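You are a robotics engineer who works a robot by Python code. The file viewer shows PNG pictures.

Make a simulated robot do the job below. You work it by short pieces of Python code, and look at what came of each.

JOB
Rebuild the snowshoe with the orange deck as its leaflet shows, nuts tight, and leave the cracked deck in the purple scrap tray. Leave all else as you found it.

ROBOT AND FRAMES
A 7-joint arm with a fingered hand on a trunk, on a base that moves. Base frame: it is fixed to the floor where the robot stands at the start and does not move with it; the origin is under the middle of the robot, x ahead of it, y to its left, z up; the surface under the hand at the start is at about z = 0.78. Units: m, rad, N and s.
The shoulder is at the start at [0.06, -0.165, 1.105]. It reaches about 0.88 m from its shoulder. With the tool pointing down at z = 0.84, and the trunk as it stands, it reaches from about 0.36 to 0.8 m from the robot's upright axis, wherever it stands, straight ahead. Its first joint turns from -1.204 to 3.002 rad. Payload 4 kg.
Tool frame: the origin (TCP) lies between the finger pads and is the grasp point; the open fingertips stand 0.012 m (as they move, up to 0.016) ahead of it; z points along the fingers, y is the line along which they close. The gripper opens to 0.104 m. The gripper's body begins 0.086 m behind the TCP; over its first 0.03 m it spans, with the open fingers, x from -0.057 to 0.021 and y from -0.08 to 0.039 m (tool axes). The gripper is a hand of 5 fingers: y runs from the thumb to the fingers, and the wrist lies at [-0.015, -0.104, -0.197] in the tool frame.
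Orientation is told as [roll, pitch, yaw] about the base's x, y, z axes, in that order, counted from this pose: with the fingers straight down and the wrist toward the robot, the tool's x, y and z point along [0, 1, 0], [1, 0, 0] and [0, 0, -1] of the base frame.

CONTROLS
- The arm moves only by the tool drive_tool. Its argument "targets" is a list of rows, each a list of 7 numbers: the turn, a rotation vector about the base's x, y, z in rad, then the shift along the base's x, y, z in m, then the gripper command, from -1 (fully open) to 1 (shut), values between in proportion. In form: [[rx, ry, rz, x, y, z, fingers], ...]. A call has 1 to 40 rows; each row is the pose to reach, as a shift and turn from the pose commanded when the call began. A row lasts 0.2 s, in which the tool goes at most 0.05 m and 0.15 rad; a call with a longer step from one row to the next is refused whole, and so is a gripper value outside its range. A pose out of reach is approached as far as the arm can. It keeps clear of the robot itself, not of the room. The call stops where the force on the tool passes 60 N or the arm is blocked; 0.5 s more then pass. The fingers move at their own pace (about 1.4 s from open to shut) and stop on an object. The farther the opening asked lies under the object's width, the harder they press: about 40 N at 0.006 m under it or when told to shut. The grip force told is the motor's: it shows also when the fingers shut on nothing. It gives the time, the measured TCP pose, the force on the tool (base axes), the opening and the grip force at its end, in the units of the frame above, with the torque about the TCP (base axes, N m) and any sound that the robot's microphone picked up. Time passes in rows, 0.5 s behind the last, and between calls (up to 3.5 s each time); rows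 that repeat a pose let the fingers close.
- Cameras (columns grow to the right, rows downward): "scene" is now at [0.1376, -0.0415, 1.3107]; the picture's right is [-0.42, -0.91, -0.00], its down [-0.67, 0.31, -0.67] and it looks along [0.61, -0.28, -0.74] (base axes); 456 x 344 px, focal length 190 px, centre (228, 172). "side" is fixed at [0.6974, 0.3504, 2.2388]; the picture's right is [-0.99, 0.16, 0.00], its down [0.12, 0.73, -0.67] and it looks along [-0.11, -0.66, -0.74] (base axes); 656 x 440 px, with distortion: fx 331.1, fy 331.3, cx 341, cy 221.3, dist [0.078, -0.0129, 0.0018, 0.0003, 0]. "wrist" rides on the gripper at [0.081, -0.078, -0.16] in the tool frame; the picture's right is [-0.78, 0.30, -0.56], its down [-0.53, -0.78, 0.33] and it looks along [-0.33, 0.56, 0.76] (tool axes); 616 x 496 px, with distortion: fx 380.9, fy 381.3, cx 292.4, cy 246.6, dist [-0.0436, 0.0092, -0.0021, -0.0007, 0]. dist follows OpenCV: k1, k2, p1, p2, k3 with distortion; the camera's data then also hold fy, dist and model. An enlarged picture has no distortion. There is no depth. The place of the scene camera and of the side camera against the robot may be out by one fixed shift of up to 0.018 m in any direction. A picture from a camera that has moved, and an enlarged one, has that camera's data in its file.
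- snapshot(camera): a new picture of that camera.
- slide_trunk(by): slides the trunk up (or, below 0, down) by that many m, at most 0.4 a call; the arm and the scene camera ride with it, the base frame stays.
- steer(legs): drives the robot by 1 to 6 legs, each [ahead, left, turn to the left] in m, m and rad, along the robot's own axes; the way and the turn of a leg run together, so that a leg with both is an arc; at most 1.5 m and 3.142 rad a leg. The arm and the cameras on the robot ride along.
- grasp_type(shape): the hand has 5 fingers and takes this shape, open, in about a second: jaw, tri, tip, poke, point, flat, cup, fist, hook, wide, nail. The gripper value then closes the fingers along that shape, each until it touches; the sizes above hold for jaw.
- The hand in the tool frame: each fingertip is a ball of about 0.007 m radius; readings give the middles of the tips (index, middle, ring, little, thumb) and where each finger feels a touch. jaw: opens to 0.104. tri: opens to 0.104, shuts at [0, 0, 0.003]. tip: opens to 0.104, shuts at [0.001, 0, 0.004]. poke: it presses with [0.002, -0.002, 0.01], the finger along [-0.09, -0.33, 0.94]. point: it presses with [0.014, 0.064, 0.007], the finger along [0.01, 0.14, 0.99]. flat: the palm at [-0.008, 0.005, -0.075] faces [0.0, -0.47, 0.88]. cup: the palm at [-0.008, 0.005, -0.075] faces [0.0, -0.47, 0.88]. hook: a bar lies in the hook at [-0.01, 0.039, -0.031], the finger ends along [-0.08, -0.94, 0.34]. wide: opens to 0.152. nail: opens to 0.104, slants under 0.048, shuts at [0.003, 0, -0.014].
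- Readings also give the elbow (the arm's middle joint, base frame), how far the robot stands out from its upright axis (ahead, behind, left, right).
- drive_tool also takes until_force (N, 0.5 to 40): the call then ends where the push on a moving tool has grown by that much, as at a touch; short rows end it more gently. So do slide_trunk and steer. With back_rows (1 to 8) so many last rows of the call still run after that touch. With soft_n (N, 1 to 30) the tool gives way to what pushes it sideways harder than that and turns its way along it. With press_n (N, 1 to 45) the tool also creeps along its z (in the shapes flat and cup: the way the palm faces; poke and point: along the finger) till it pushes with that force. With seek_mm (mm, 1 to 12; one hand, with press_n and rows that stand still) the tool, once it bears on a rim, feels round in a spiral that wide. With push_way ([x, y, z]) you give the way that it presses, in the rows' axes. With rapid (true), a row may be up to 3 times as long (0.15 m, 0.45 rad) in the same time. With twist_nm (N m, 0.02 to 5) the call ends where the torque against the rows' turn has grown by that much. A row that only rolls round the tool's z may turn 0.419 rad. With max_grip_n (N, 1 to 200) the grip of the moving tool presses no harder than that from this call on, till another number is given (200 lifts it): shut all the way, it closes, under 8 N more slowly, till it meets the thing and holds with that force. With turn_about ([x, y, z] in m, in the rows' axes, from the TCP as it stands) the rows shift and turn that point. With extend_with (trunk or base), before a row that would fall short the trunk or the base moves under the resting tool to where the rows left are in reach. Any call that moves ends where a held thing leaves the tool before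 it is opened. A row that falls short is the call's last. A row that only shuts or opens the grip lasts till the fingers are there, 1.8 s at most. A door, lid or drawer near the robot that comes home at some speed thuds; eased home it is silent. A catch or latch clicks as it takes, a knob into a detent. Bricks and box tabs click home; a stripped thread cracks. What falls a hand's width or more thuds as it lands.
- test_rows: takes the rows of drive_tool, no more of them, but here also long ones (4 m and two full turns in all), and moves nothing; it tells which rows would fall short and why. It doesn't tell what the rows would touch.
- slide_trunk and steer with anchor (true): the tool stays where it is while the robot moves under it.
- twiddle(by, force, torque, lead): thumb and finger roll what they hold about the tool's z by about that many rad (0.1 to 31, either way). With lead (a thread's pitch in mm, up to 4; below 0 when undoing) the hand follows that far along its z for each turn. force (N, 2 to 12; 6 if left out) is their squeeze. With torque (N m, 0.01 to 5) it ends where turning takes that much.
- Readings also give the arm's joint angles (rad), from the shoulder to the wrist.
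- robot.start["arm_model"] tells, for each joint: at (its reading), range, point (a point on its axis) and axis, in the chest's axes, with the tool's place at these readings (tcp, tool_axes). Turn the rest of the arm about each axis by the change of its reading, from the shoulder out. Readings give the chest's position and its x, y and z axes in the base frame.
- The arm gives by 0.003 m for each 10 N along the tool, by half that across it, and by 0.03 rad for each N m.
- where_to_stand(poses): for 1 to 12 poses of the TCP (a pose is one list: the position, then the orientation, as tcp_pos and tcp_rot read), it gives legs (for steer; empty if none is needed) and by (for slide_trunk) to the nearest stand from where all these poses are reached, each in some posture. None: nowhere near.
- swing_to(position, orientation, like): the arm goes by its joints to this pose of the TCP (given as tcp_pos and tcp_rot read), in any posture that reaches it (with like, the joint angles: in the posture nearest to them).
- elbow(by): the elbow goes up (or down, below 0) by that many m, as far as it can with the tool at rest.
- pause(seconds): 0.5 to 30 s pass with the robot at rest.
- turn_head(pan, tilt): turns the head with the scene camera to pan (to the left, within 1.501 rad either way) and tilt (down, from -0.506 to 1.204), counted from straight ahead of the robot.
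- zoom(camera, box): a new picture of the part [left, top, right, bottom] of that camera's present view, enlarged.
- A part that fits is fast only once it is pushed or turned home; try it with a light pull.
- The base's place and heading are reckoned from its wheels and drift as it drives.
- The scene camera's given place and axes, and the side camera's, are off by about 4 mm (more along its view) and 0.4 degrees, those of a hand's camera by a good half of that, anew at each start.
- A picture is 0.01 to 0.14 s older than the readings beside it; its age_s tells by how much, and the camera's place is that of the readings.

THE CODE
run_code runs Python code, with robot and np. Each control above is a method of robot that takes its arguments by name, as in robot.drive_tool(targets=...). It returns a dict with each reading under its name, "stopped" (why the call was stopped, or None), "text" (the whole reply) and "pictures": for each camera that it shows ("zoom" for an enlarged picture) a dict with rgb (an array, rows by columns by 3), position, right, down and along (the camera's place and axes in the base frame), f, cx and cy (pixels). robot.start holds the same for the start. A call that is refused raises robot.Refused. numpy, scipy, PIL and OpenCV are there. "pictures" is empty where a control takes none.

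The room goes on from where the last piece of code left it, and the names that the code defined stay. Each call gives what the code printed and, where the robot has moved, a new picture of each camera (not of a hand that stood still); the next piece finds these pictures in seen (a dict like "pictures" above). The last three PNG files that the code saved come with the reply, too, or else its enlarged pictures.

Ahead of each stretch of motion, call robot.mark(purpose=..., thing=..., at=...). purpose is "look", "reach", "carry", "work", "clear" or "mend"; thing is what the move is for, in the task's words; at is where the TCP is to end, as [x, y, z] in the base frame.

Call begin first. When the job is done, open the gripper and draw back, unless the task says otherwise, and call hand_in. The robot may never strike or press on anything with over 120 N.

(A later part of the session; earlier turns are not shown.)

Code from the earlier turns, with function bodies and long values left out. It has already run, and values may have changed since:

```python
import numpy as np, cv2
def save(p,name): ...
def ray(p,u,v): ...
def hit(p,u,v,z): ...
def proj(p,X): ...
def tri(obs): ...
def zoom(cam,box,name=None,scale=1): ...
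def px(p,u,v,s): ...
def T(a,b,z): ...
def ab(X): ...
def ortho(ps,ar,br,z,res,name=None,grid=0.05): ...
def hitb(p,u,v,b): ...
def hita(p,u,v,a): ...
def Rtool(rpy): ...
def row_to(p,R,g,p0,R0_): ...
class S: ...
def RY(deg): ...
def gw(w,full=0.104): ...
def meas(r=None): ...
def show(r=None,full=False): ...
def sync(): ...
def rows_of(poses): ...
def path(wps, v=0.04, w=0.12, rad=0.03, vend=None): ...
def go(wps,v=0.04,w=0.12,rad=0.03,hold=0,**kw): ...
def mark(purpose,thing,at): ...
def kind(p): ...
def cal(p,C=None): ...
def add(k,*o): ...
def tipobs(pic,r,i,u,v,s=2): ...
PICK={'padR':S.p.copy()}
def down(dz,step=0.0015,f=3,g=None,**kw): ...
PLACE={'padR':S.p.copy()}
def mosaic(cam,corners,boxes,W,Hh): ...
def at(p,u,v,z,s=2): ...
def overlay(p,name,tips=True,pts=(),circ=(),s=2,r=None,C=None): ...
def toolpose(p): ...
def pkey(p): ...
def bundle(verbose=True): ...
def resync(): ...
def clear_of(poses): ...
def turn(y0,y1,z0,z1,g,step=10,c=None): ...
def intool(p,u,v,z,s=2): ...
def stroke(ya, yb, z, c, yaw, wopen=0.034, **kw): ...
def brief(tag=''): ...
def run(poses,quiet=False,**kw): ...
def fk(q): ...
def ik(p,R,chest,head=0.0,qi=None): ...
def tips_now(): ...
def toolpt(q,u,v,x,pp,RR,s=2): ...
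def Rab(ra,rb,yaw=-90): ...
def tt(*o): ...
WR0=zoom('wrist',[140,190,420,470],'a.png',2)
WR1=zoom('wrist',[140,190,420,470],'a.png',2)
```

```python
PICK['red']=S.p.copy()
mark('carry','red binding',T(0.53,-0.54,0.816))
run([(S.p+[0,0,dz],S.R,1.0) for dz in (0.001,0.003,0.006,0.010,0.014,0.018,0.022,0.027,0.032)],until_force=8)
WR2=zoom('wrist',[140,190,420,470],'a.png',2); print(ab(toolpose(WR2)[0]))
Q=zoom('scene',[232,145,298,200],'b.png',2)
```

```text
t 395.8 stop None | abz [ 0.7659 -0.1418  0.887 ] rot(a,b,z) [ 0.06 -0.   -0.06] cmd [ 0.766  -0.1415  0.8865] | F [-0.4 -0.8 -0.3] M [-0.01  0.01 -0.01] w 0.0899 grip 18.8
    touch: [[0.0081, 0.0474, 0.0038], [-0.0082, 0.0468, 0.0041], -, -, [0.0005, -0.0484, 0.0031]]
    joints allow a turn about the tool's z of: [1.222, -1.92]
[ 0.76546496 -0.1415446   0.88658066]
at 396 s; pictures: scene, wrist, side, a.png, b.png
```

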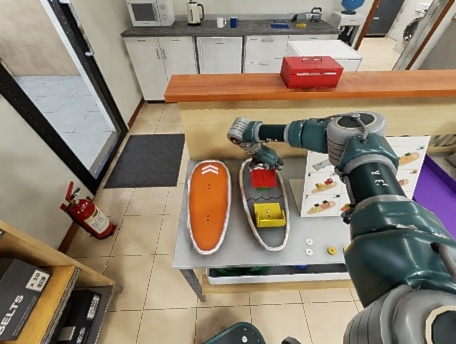

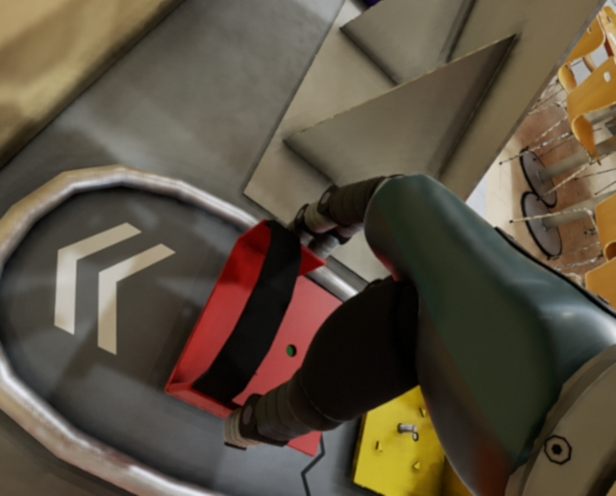

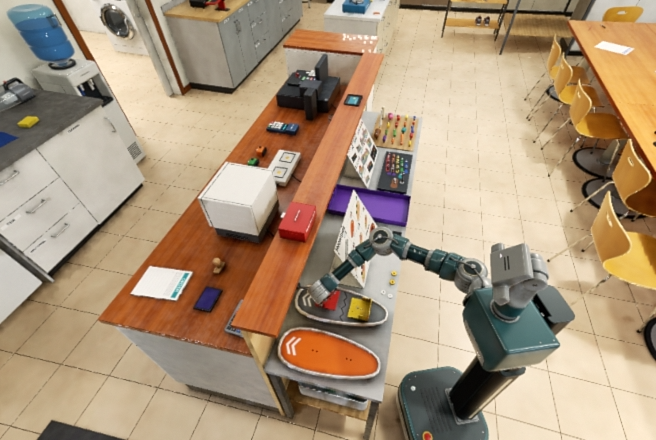

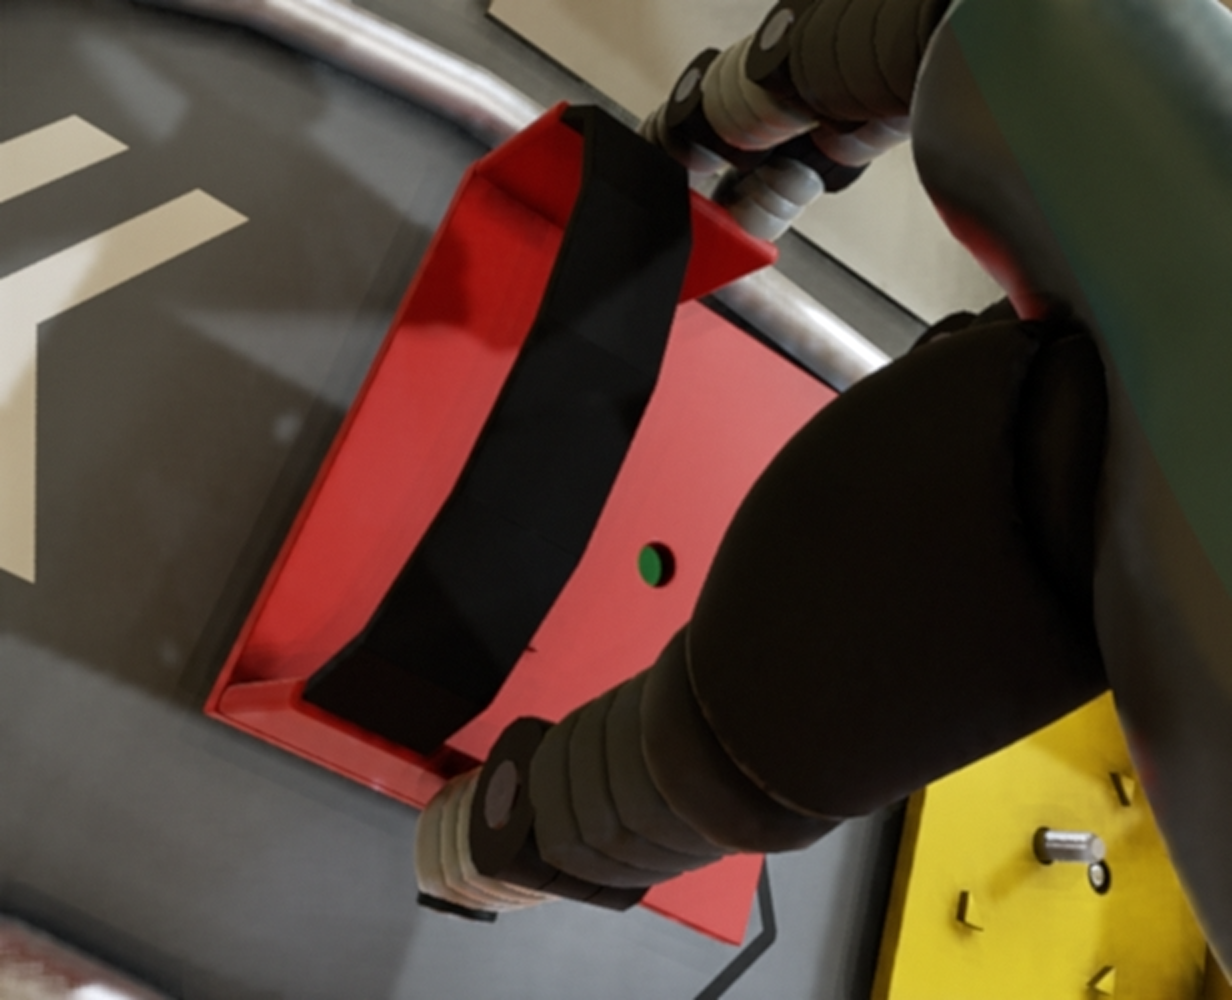

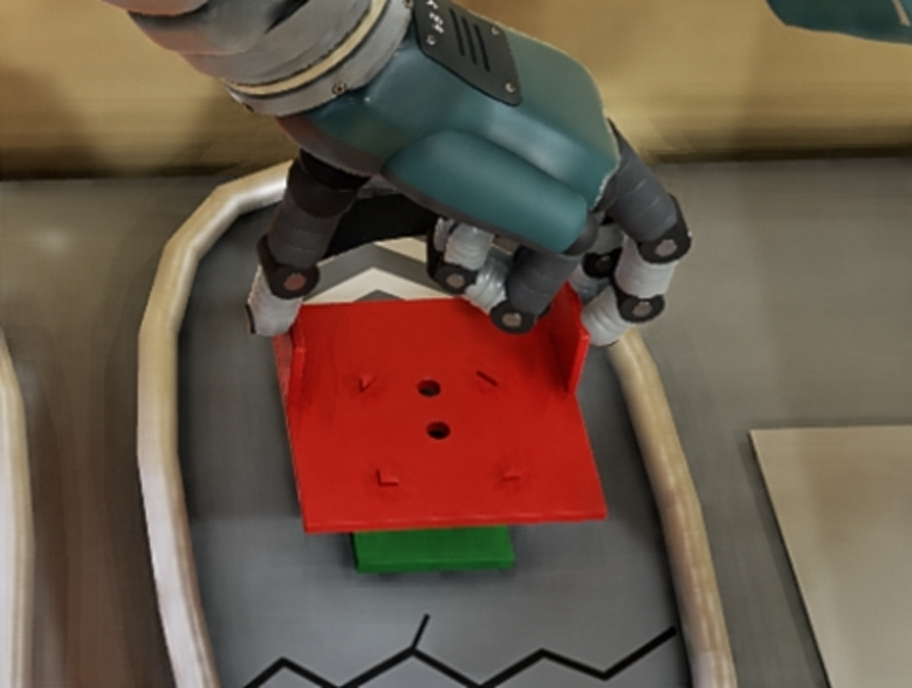

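```python
wps=[(T(0.75,-0.1415,0.92),None,None,0.025),(T(0.575,-0.175,0.925),None,None),(T(0.53,-0.30,0.91),None,None),(T(0.53,-0.54,0.875),None,None),(T(0.53,-0.54,0.823),None,None,0.02)]
t=robot.test_rows(targets=rows_of(path(wps,rad=0.04)))['text']; print(t)
assert t.startswith('every')
go(wps,rad=0.04)
down(0.012,f=3)
PLACE['red']=S.p.copy()
mark('clear','red binding',S.p+[0,0,0.05])
run([(S.p+[0,0,0.0003],S.R,-1.0)]*2,quiet=True)
WR3=zoom('wrist',[140,190,420,470],'a.png',1.5)
Qs=zoom('side',[300,280,390,340],'b.png',2)
Q=zoom('scene',[235,160,300,235],'c.png',2.5)
```

```text
every row is in reach
fingertips at the last pose, as now bent (base frame): [[0.27, -0.754, 0.819], [0.254, -0.748, 0.818], [0.26, -0.689, 0.888], [0.249, -0.684, 0.893], [0.302, -0.654, 0.82]]
t 400.0 stop None | abz [ 0.5295 -0.542   0.8219] rot(a,b,z) [ 0.06 -0.   -0.06] cmd [ 0.53  -0.54   0.823] | F [-0.8  0.6 -0.3] M [ 0.01 -0.01  0.01] w 0.0899 grip 17.5
    touch: [[0.008, 0.0465, 0.0031], [-0.0089, 0.0466, 0.0035], -, -, [0.0017, -0.0493, 0.0026]]
    joints allow a turn about the tool's z of: [2.443, -3.491]
t 401.7 stop stopped in row 6: the force on the tool changed by as much as was asked; the commanded pose now lies on the row's line, as far along as the tool got | abz [ 0.5308 -0.5413  0.8169] rot(a,b,z) [ 0.11 -0.   -0.06] cmd [ 0.53   -0.54    0.8169] | F [-0.6  0.1  0.3] M [ 0.01  0.   -0.01] w 0.0899 grip 18.0
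    touch: [[0.0086, 0.0474, 0.0026], [-0.0088, 0.0474, 0.0038], -, -, [-0.0008, -0.0497, 0.0032]]
    joints allow a turn about the tool's z of: [2.269, -3.316]
    stopped in row 6: the force on the tool changed by as much as was asked; the commanded pose now lies on the row's line, as far along as the tool got
at 403 s; pictures: scene, wrist, side, a.png, b.png, c.png
```

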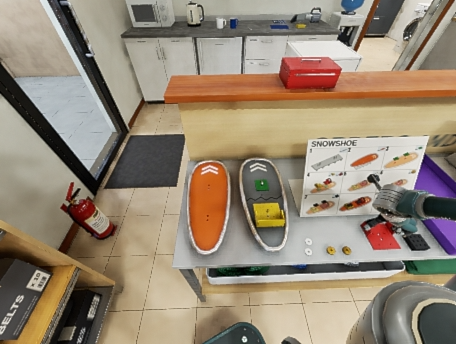

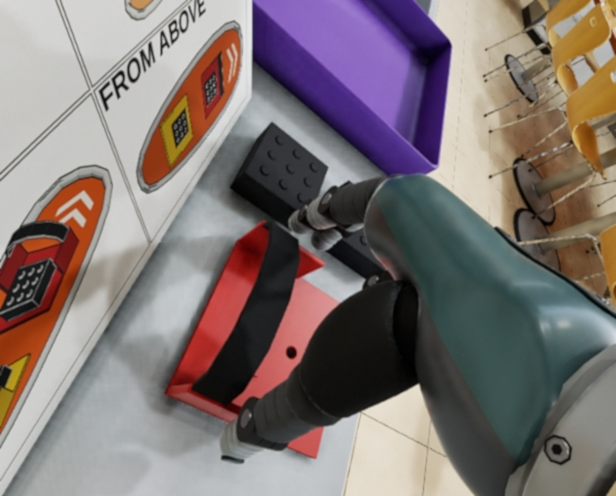

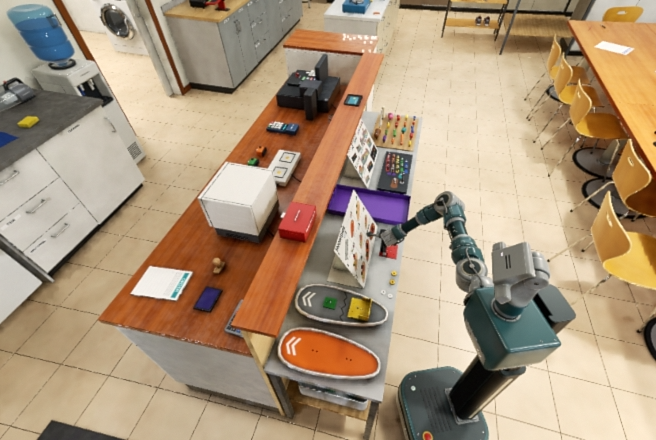

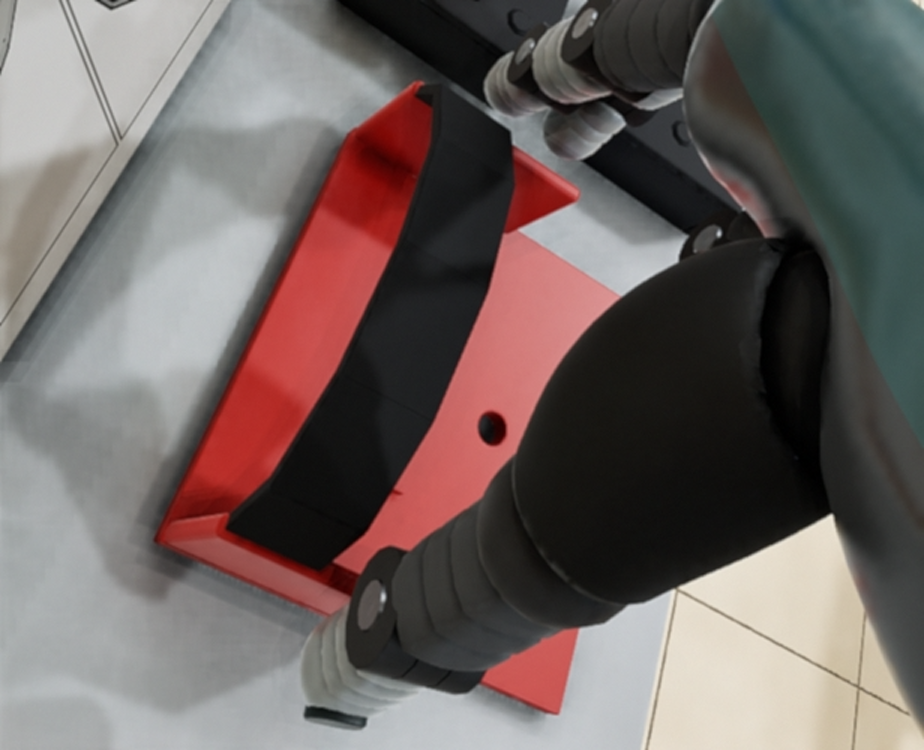

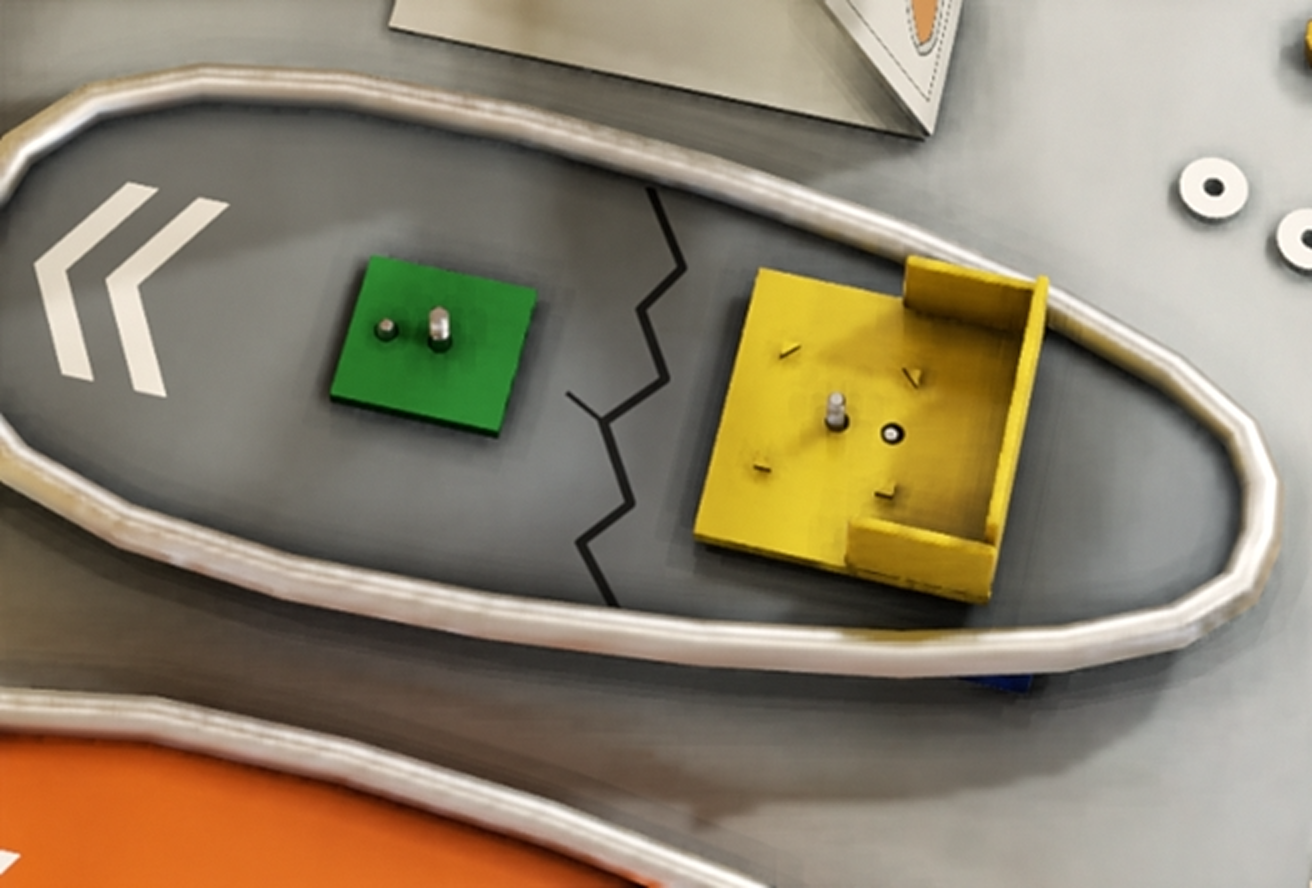

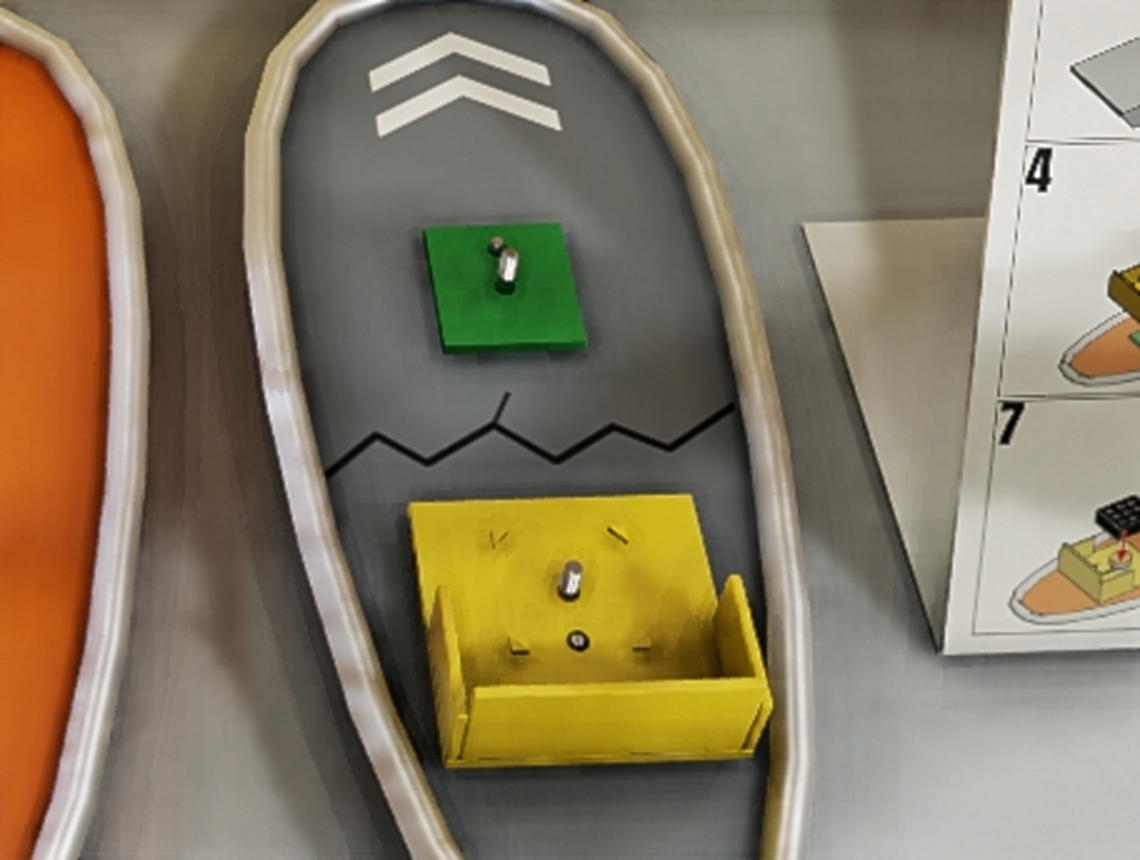

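```python
go([(S.p+[0,0,0.045],None,None,0.015)],quiet=True) if False else None
mark('reach','yellow binding',T(0.577,-0.1415,0.849))
go([(S.p+[0,0,0.065],None,None,0.018),(T(0.54,-0.28,0.90),None,None),(T(0.577,-0.1415,0.905),None,None),(T(0.577,-0.1415,0.872),None,None,0.015)],rad=0.025)
```

```text
t 407.1 stop None | abz [ 0.5777 -0.1422  0.8709] rot(a,b,z) [-0.06  0.   -0.06] cmd [ 0.577  -0.1415  0.872 ] | F [0.9 0.5 0.1] M [ 0.05  0.01 -0.01] w 0.1009 grip 0.1
    joints allow a turn about the tool's z of: [3.491, -2.269]
at 407 s; pictures: scene, wrist, side
```

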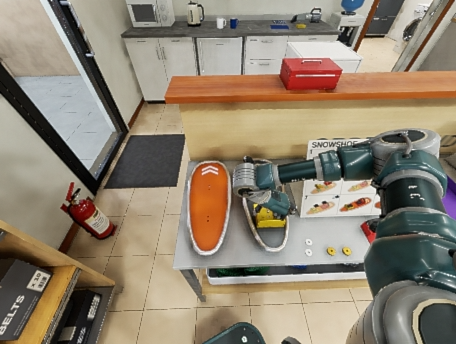

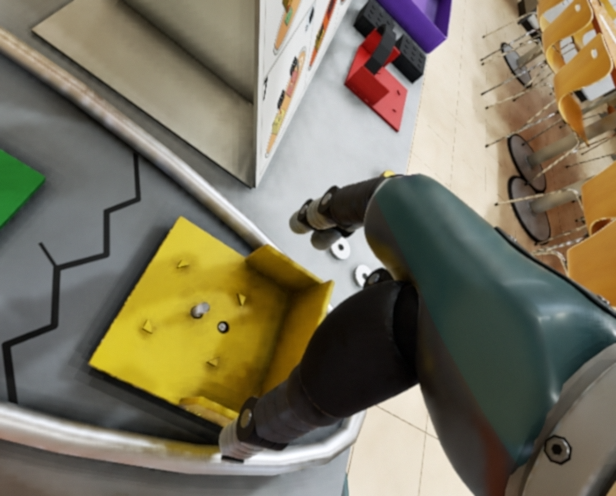

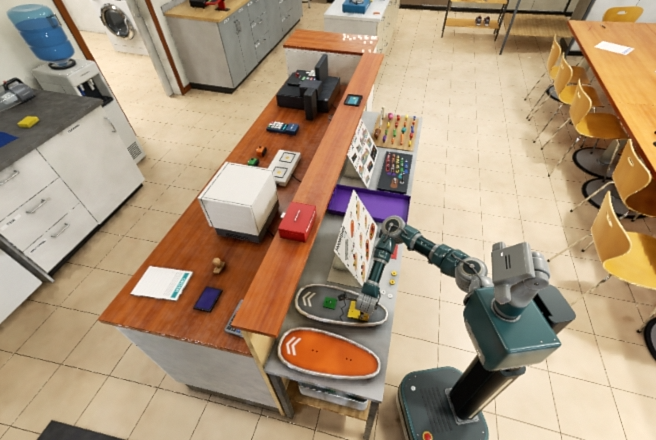

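```python
WY0=zoom('wrist',[100,190,380,470],'a.png',2); print(ab(toolpose(WY0)[0])); print(np.round(tips_now(),4))
Q=zoom('side',[335,280,395,325],'b.png',1.5)
```

```text
[ 0.57771626 -0.14214581  0.87040022]
[[ 0.5871 -0.201   0.869 ]
 [ 0.5687 -0.2011  0.868 ]
 [ 0.552  -0.1355  0.928 ]
 [ 0.5418 -0.1343  0.934 ]
 [ 0.578  -0.0834  0.87  ]]
at 407 s; pictures: scene, wrist, side, a.png, b.png
```

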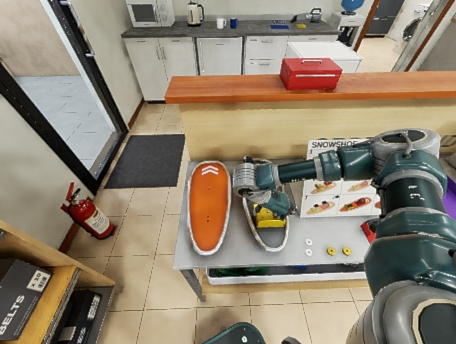

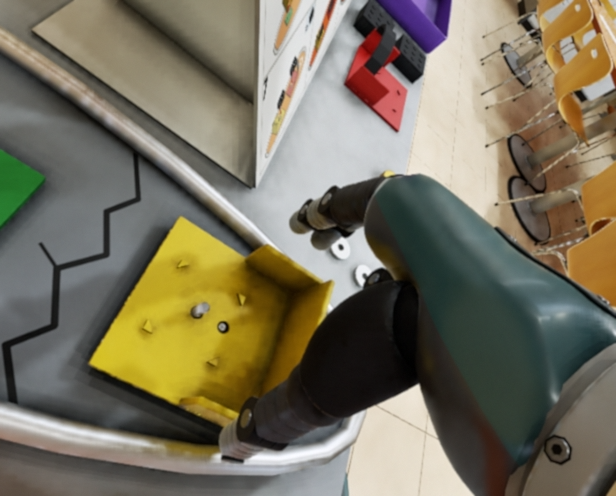

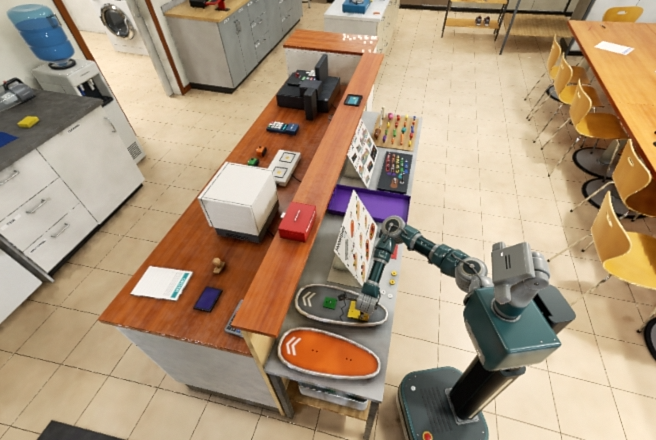

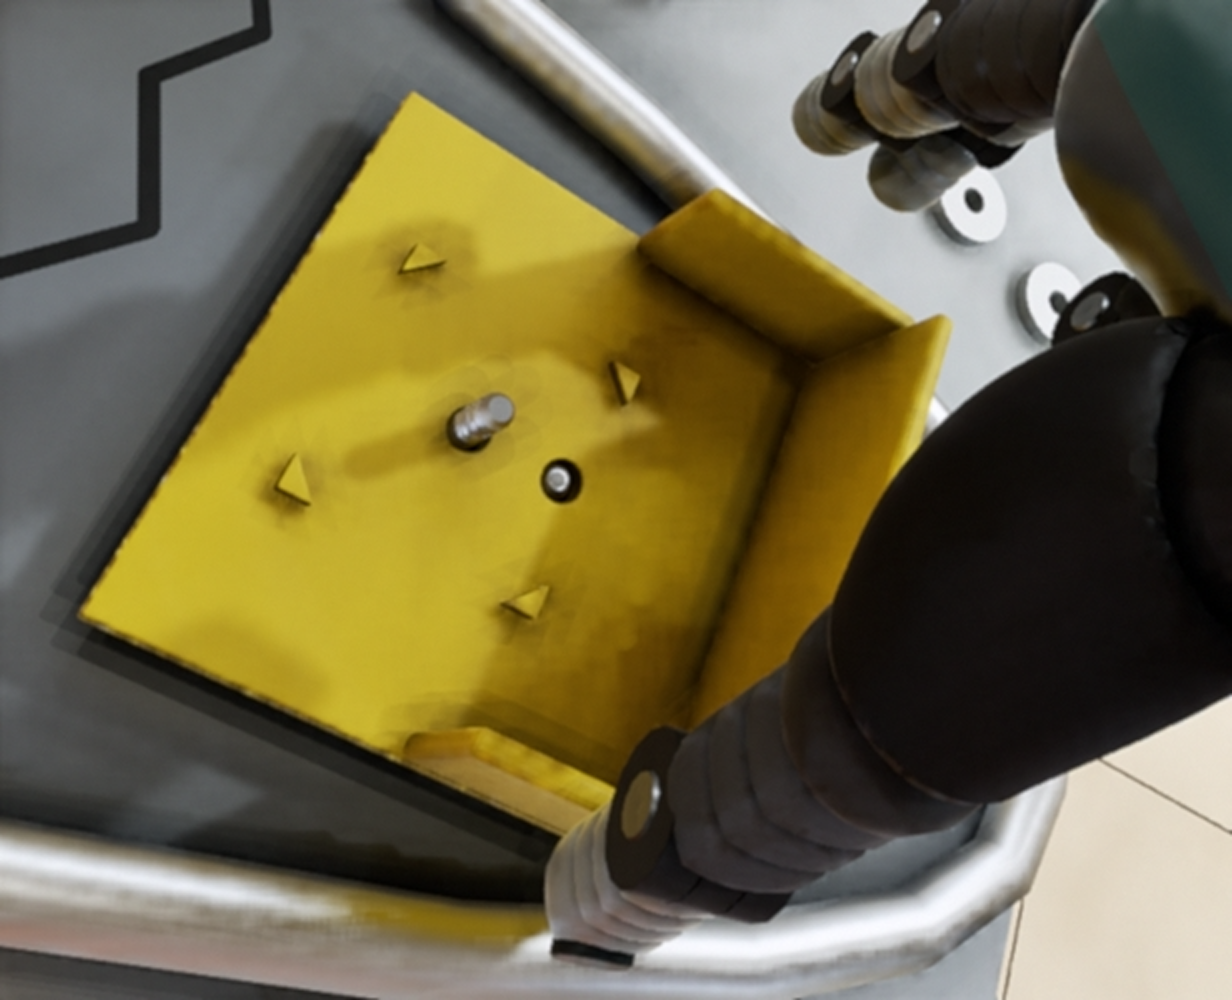

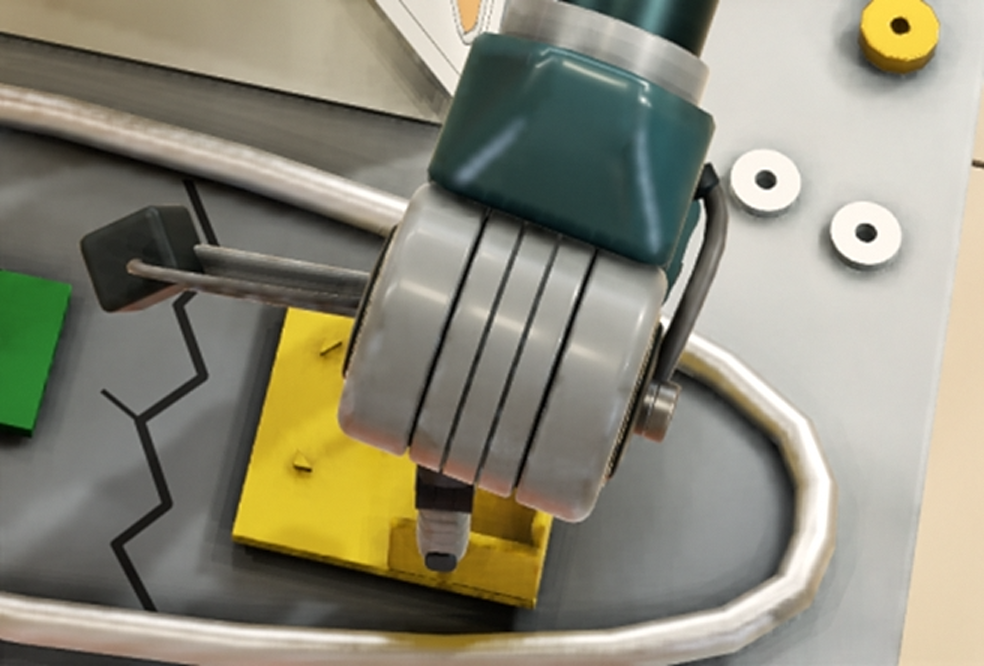

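```python
print('stud',at(WY0,501,408,0.8385),'hole',at(WY0,469,428,0.8237),'pin hole',at(WY0,561,480,0.8237),'FL',at(WY0,88,612,0.8237),'FR',at(WY0,414,92,0.8237))
go([(T(0.576,-0.1402,0.849),None,None)],v=0.008,until_force=3)
run([(S.p,S.R,1.0)]*2,max_grip_n=18)
print(S.r['fingertips'])
WY1=zoom('wrist',[100,190,380,470],'a.png',1.5)
tt_=S.r.get('touch')
if tt_ and tt_[0] and tt_[1] and tt_[4] and not tt_[2] and not tt_[3]:
    PICK['yel']=S.p.copy()
    mark('carry','yellow binding',T(0.523,-0.415,0.81))
    run([(S.p+[0,0,dz],S.R,1.0) for dz in (0.001,0.003,0.006,0.010,0.014,0.018,0.022,0.027,0.032)],until_force=8)
    WY2=zoom('wrist',[100,190,380,470],'b.png',1.5)
```

```text
stud [ 0.6083857 -0.1395319  0.8385   ] hole [ 0.60792902 -0.1396606   0.8237    ] pin hole [ 0.59000503 -0.1394277   0.8237    ] FL [ 0.643349   -0.09232675  0.8237    ] FR [ 0.6429375  -0.18739942  0.8237    ]
t 408.6 stop None | abz [ 0.5762 -0.1412  0.8484] rot(a,b,z) [ 0.06 -0.   -0.06] cmd [ 0.576  -0.1402  0.849 ] | F [-0.3  0.2  0.5] M [-0.02 -0.02  0.  ] w 0.1009 grip 0.0
    joints allow a turn about the tool's z of: [3.491, -1.396]
t 409.7 stop None | abz [ 0.5764 -0.1409  0.8483] rot(a,b,z) [ 0.06 -0.   -0.06] cmd [ 0.576  -0.1402  0.849 ] | F [0.4 0.7 0. ] M [ 0.03  0.01 -0.02] w 0.0896 grip 18.1
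    mean force: [-0.05, -0.11, -0.02]
    touch: [[0.009, 0.0475, 0.0002], [-0.0088, 0.0471, 0.0035], -, -, [-0.0011, -0.0496, -0.003]]
    joints allow a turn about the tool's z of: [3.491, -1.396]
[[0.0084, 0.0527, 0.004], [-0.0089, 0.052, 0.004], [-0.0251, -0.0067, -0.0573], [-0.0351, -0.0075, -0.0637], [-0.0001, -0.0542, 0.0026]]
t 412.0 stop None | abz [ 0.5771 -0.1404  0.8812] rot(a,b,z) [ 0.06 -0.   -0.06] cmd [ 0.576  -0.1402  0.881 ] | F [ 0.6 -0.3 -0.4] M [ 0.01  0.   -0.01] w 0.0907 grip 18.2
    touch: [[0.01, 0.0484, 0.0002], [-0.009, 0.0478, 0.0038], -, -, [-0.0001, -0.0488, -0.0019]]
    joints allow a turn about the tool's z of: [3.491, -2.269]
at 412 s; pictures: scene, wrist, side, a.png, b.png
```

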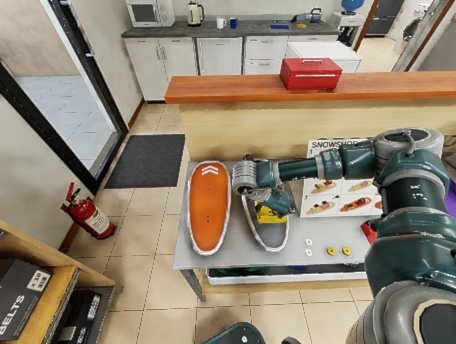

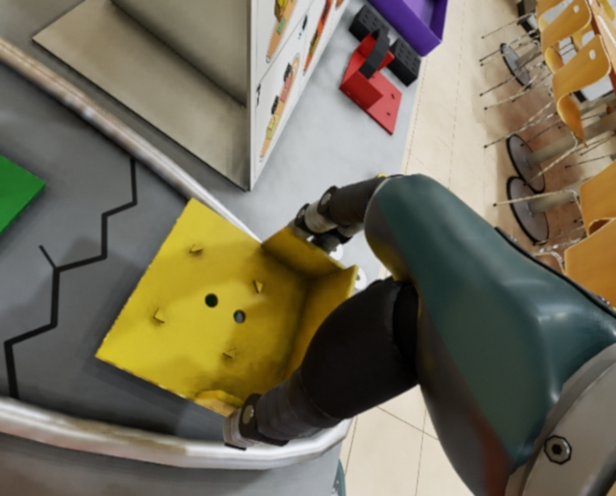

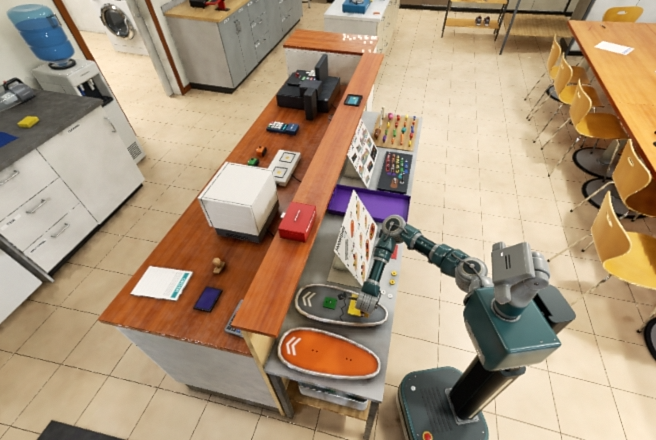

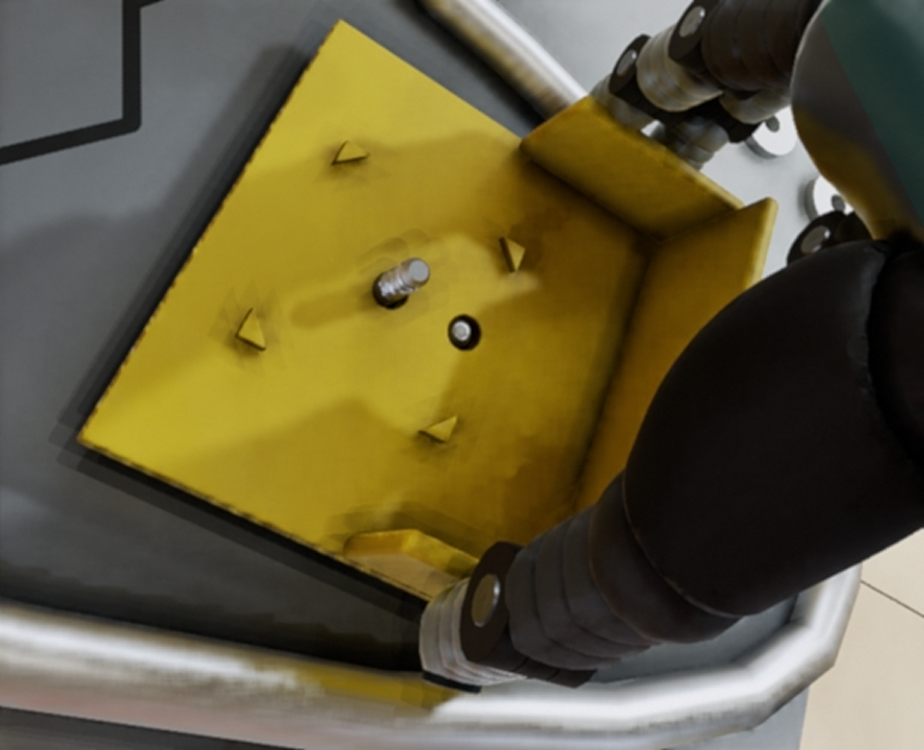

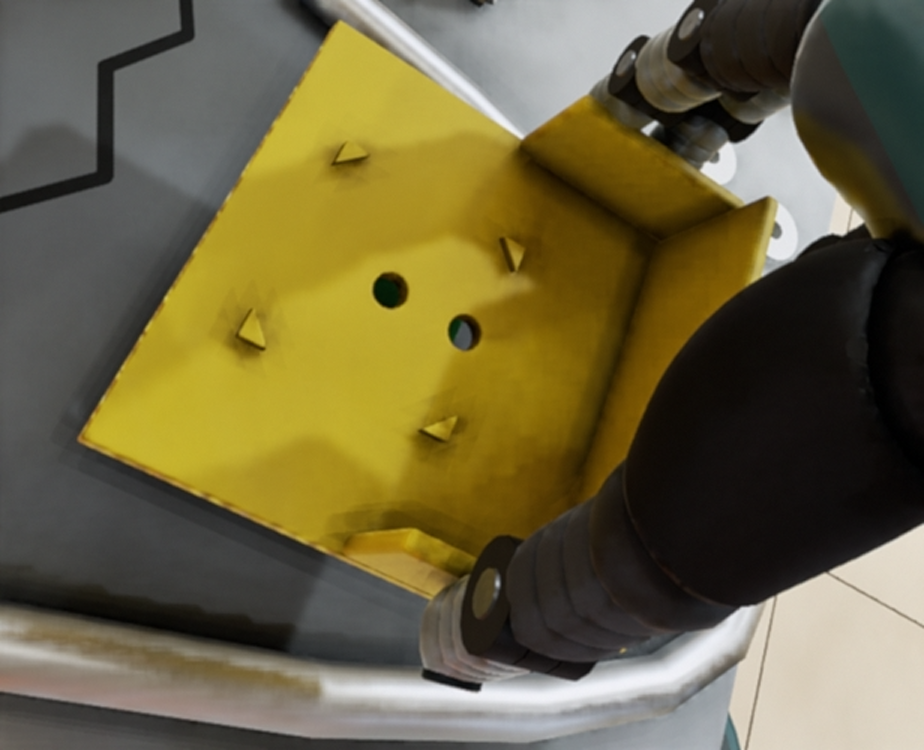

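```python
wps=[(T(0.57,-0.145,0.892),None,None,0.025),(T(0.52,-0.25,0.885),None,None),(T(0.520,-0.412,0.86),None,None),(T(0.520,-0.412,0.817),None,None,0.02)]
t=robot.test_rows(targets=rows_of(path(wps,rad=0.03)))['text']; print(t)
assert t.startswith('every')
go(wps,rad=0.03)
down(0.012,f=3)
PLACE['yel']=S.p.copy()
mark('clear','yellow binding',S.p+[0,0,0.05])
run([(S.p+[0,0,0.0003],S.R,-1.0)]*2,quiet=True)
WY3=zoom('wrist',[100,190,380,470],'a.png',1.5)
Qs=zoom('side',[300,280,390,340],'b.png',2)
Q=zoom('scene',[235,160,300,235],'c.png',2.5)
```

```text
every row is in reach
fingertips at the last pose, as now bent (base frame): [[0.309, -0.633, 0.813], [0.293, -0.626, 0.813], [0.3, -0.567, 0.883], [0.289, -0.562, 0.888], [0.342, -0.532, 0.814]]
t 414.7 stop None | abz [ 0.5202 -0.4136  0.8161] rot(a,b,z) [ 0.06 -0.   -0.06] cmd [ 0.52  -0.412  0.817] | F [-0.4  0.8 -1.7] M [-0.02 -0.01 -0.01] w 0.092 grip 18.2
    touch: [[0.0093, 0.0474, 0.001], [-0.0091, 0.0464, 0.005], -, -, [0.0009, -0.0481, -0.0015]]
    joints allow a turn about the tool's z of: [6.283, -0.698]
t 416.5 stop stopped in row 6: the force on the tool changed by as much as was asked; the commanded pose now lies on the row's line, as far along as the tool got | abz [ 0.5209 -0.4126  0.8129] rot(a,b,z) [ 0.06 -0.   -0.06] cmd [ 0.52   -0.412   0.8129] | F [ 0.1  0.2 -0.3] M [0.01 0.05 0.  ] w 0.0919 grip 17.9
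    touch: [[0.0095, 0.0469, 0.0009], [-0.009, 0.0474, 0.0047], -, -, [0.0002, -0.0495, -0.0027]]
    joints allow a turn about the tool's z of: [6.283, -0.698]
    stopped in row 6: the force on the tool changed by as much as was asked; the commanded pose now lies on the row's line, as far along as the tool got
at 418 s; pictures: scene, wrist, side, a.png, b.png, c.png
```

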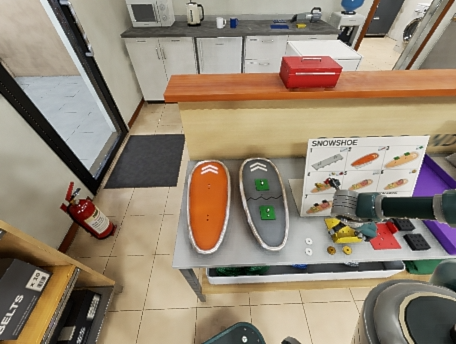

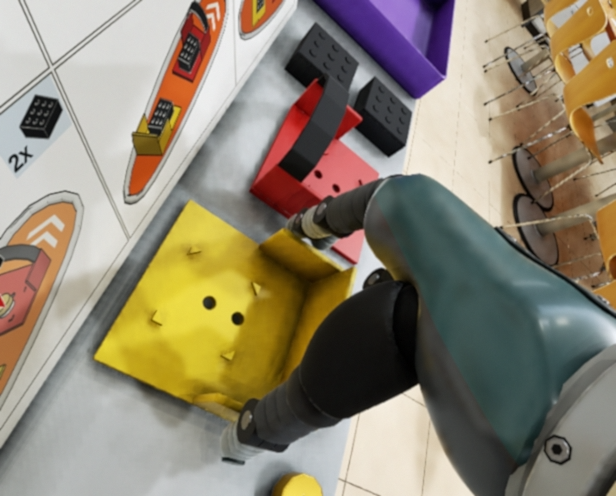

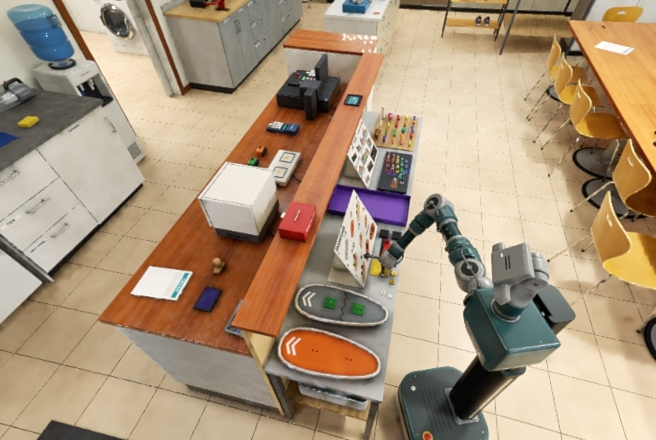

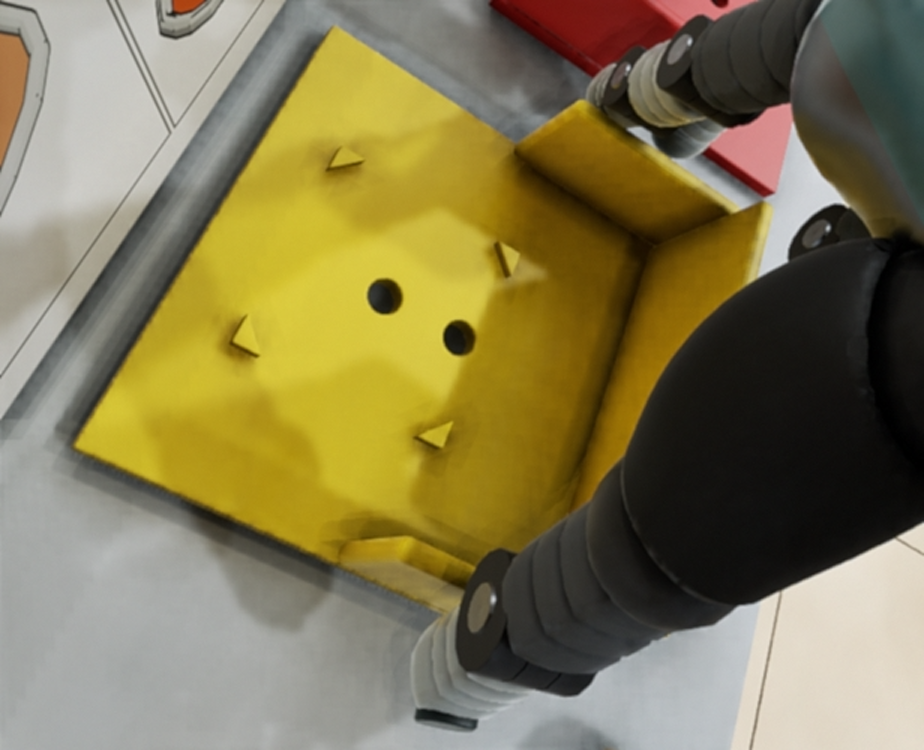

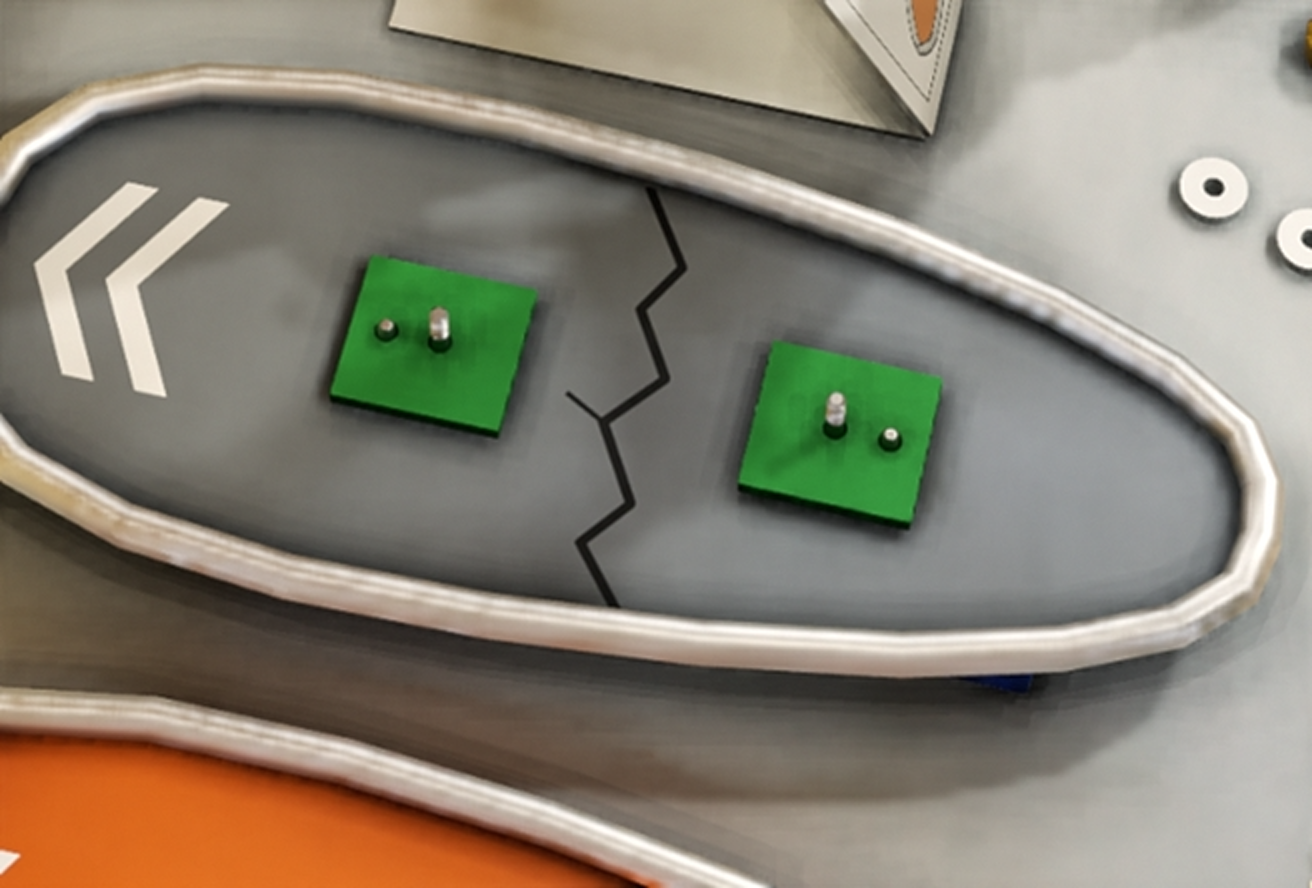

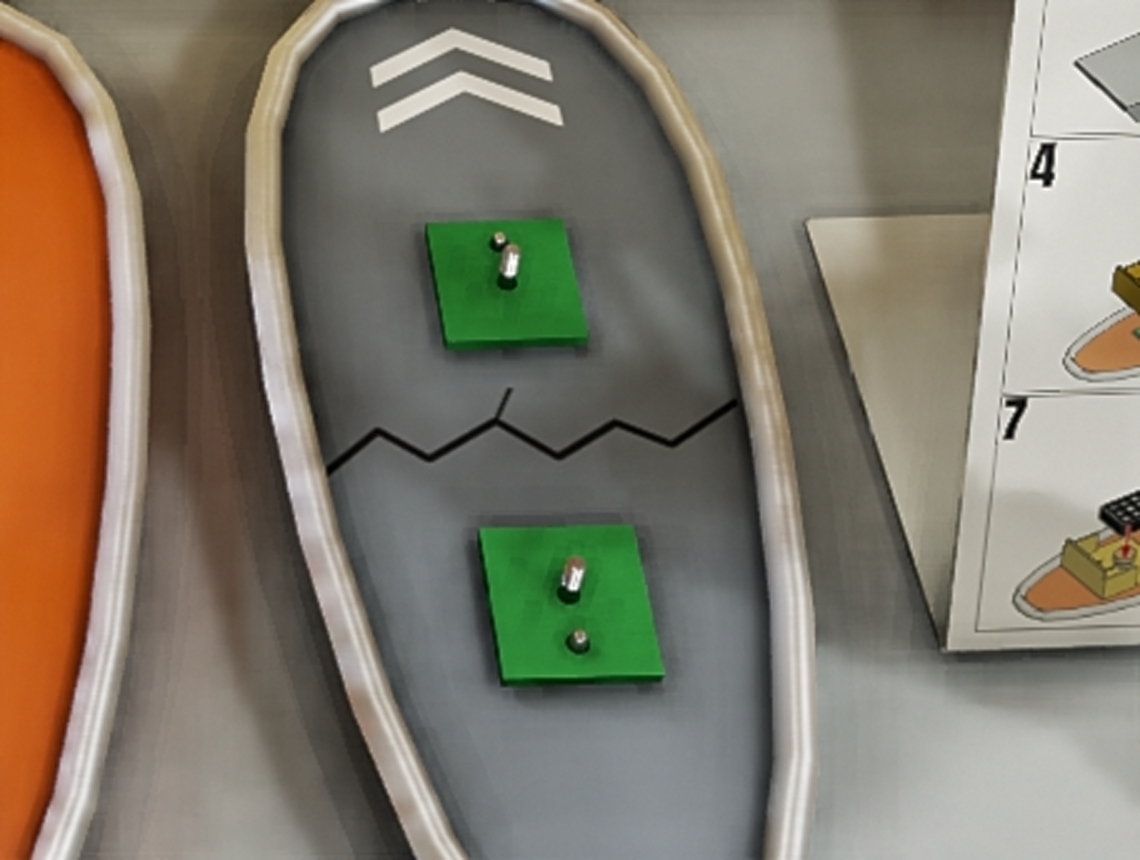

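```python
mark('reach','rear green spacer',T(0.608,-0.1403,0.8245))
go([(S.p+[0,0,0.05],None,None,0.018),(T(0.54,-0.28,0.875),None,gw(0.08)),(T(0.607,-0.1403,0.875),Rab(-1.0,0),gw(0.064)),(T(0.607,-0.1403,0.845),None,None,0.015)],rad=0.025)
```

```text
t 421.3 stop None | abz [ 0.6088 -0.1414  0.84  ] rot(a,b,z) [-1.03  0.12 -0.23] cmd [ 0.607  -0.1403  0.845 ] | F [0.6 0.6 0.8] M [-0.02 -0.01  0.  ] w 0.0653 grip 0.0
    joints allow a turn about the tool's z of: [3.491, -2.269]
at 421 s; pictures: scene, wrist, side
```

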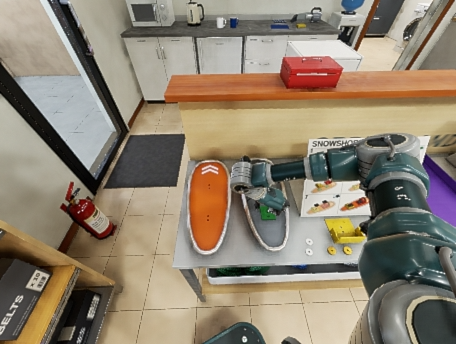

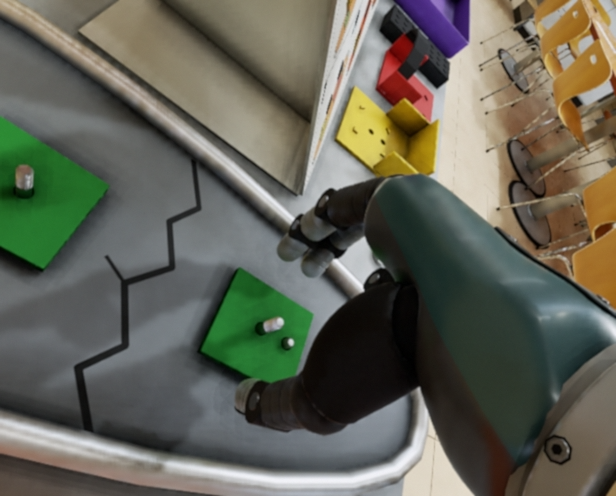

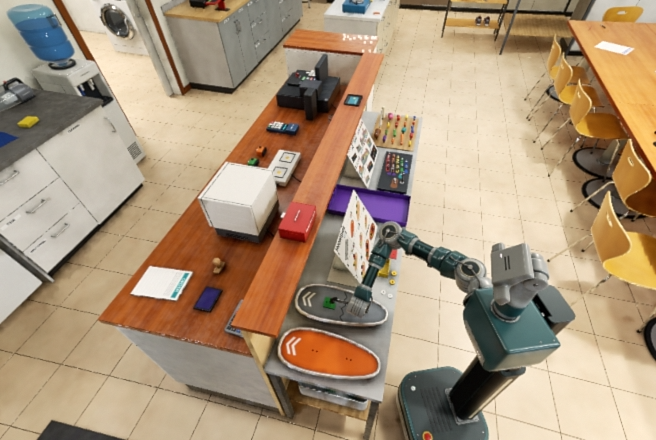

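```python
WS0=zoom('wrist',[170,220,370,420],'a.png',2); print(ab(toolpose(WS0)[0])); print(np.round(tips_now(),4))
WS0b=zoom('wrist',[0,60,200,300],'b.png',2)
```

```text
[ 0.60768864 -0.14170352  0.84201294]
[[ 0.6163 -0.1801  0.84  ]
 [ 0.5988 -0.1799  0.839 ]
 [ 0.5823 -0.1326  0.898 ]
 [ 0.5711 -0.1318  0.905 ]
 [ 0.6081 -0.1011  0.839 ]]
at 421 s; pictures: scene, wrist, side, a.png, b.png
```

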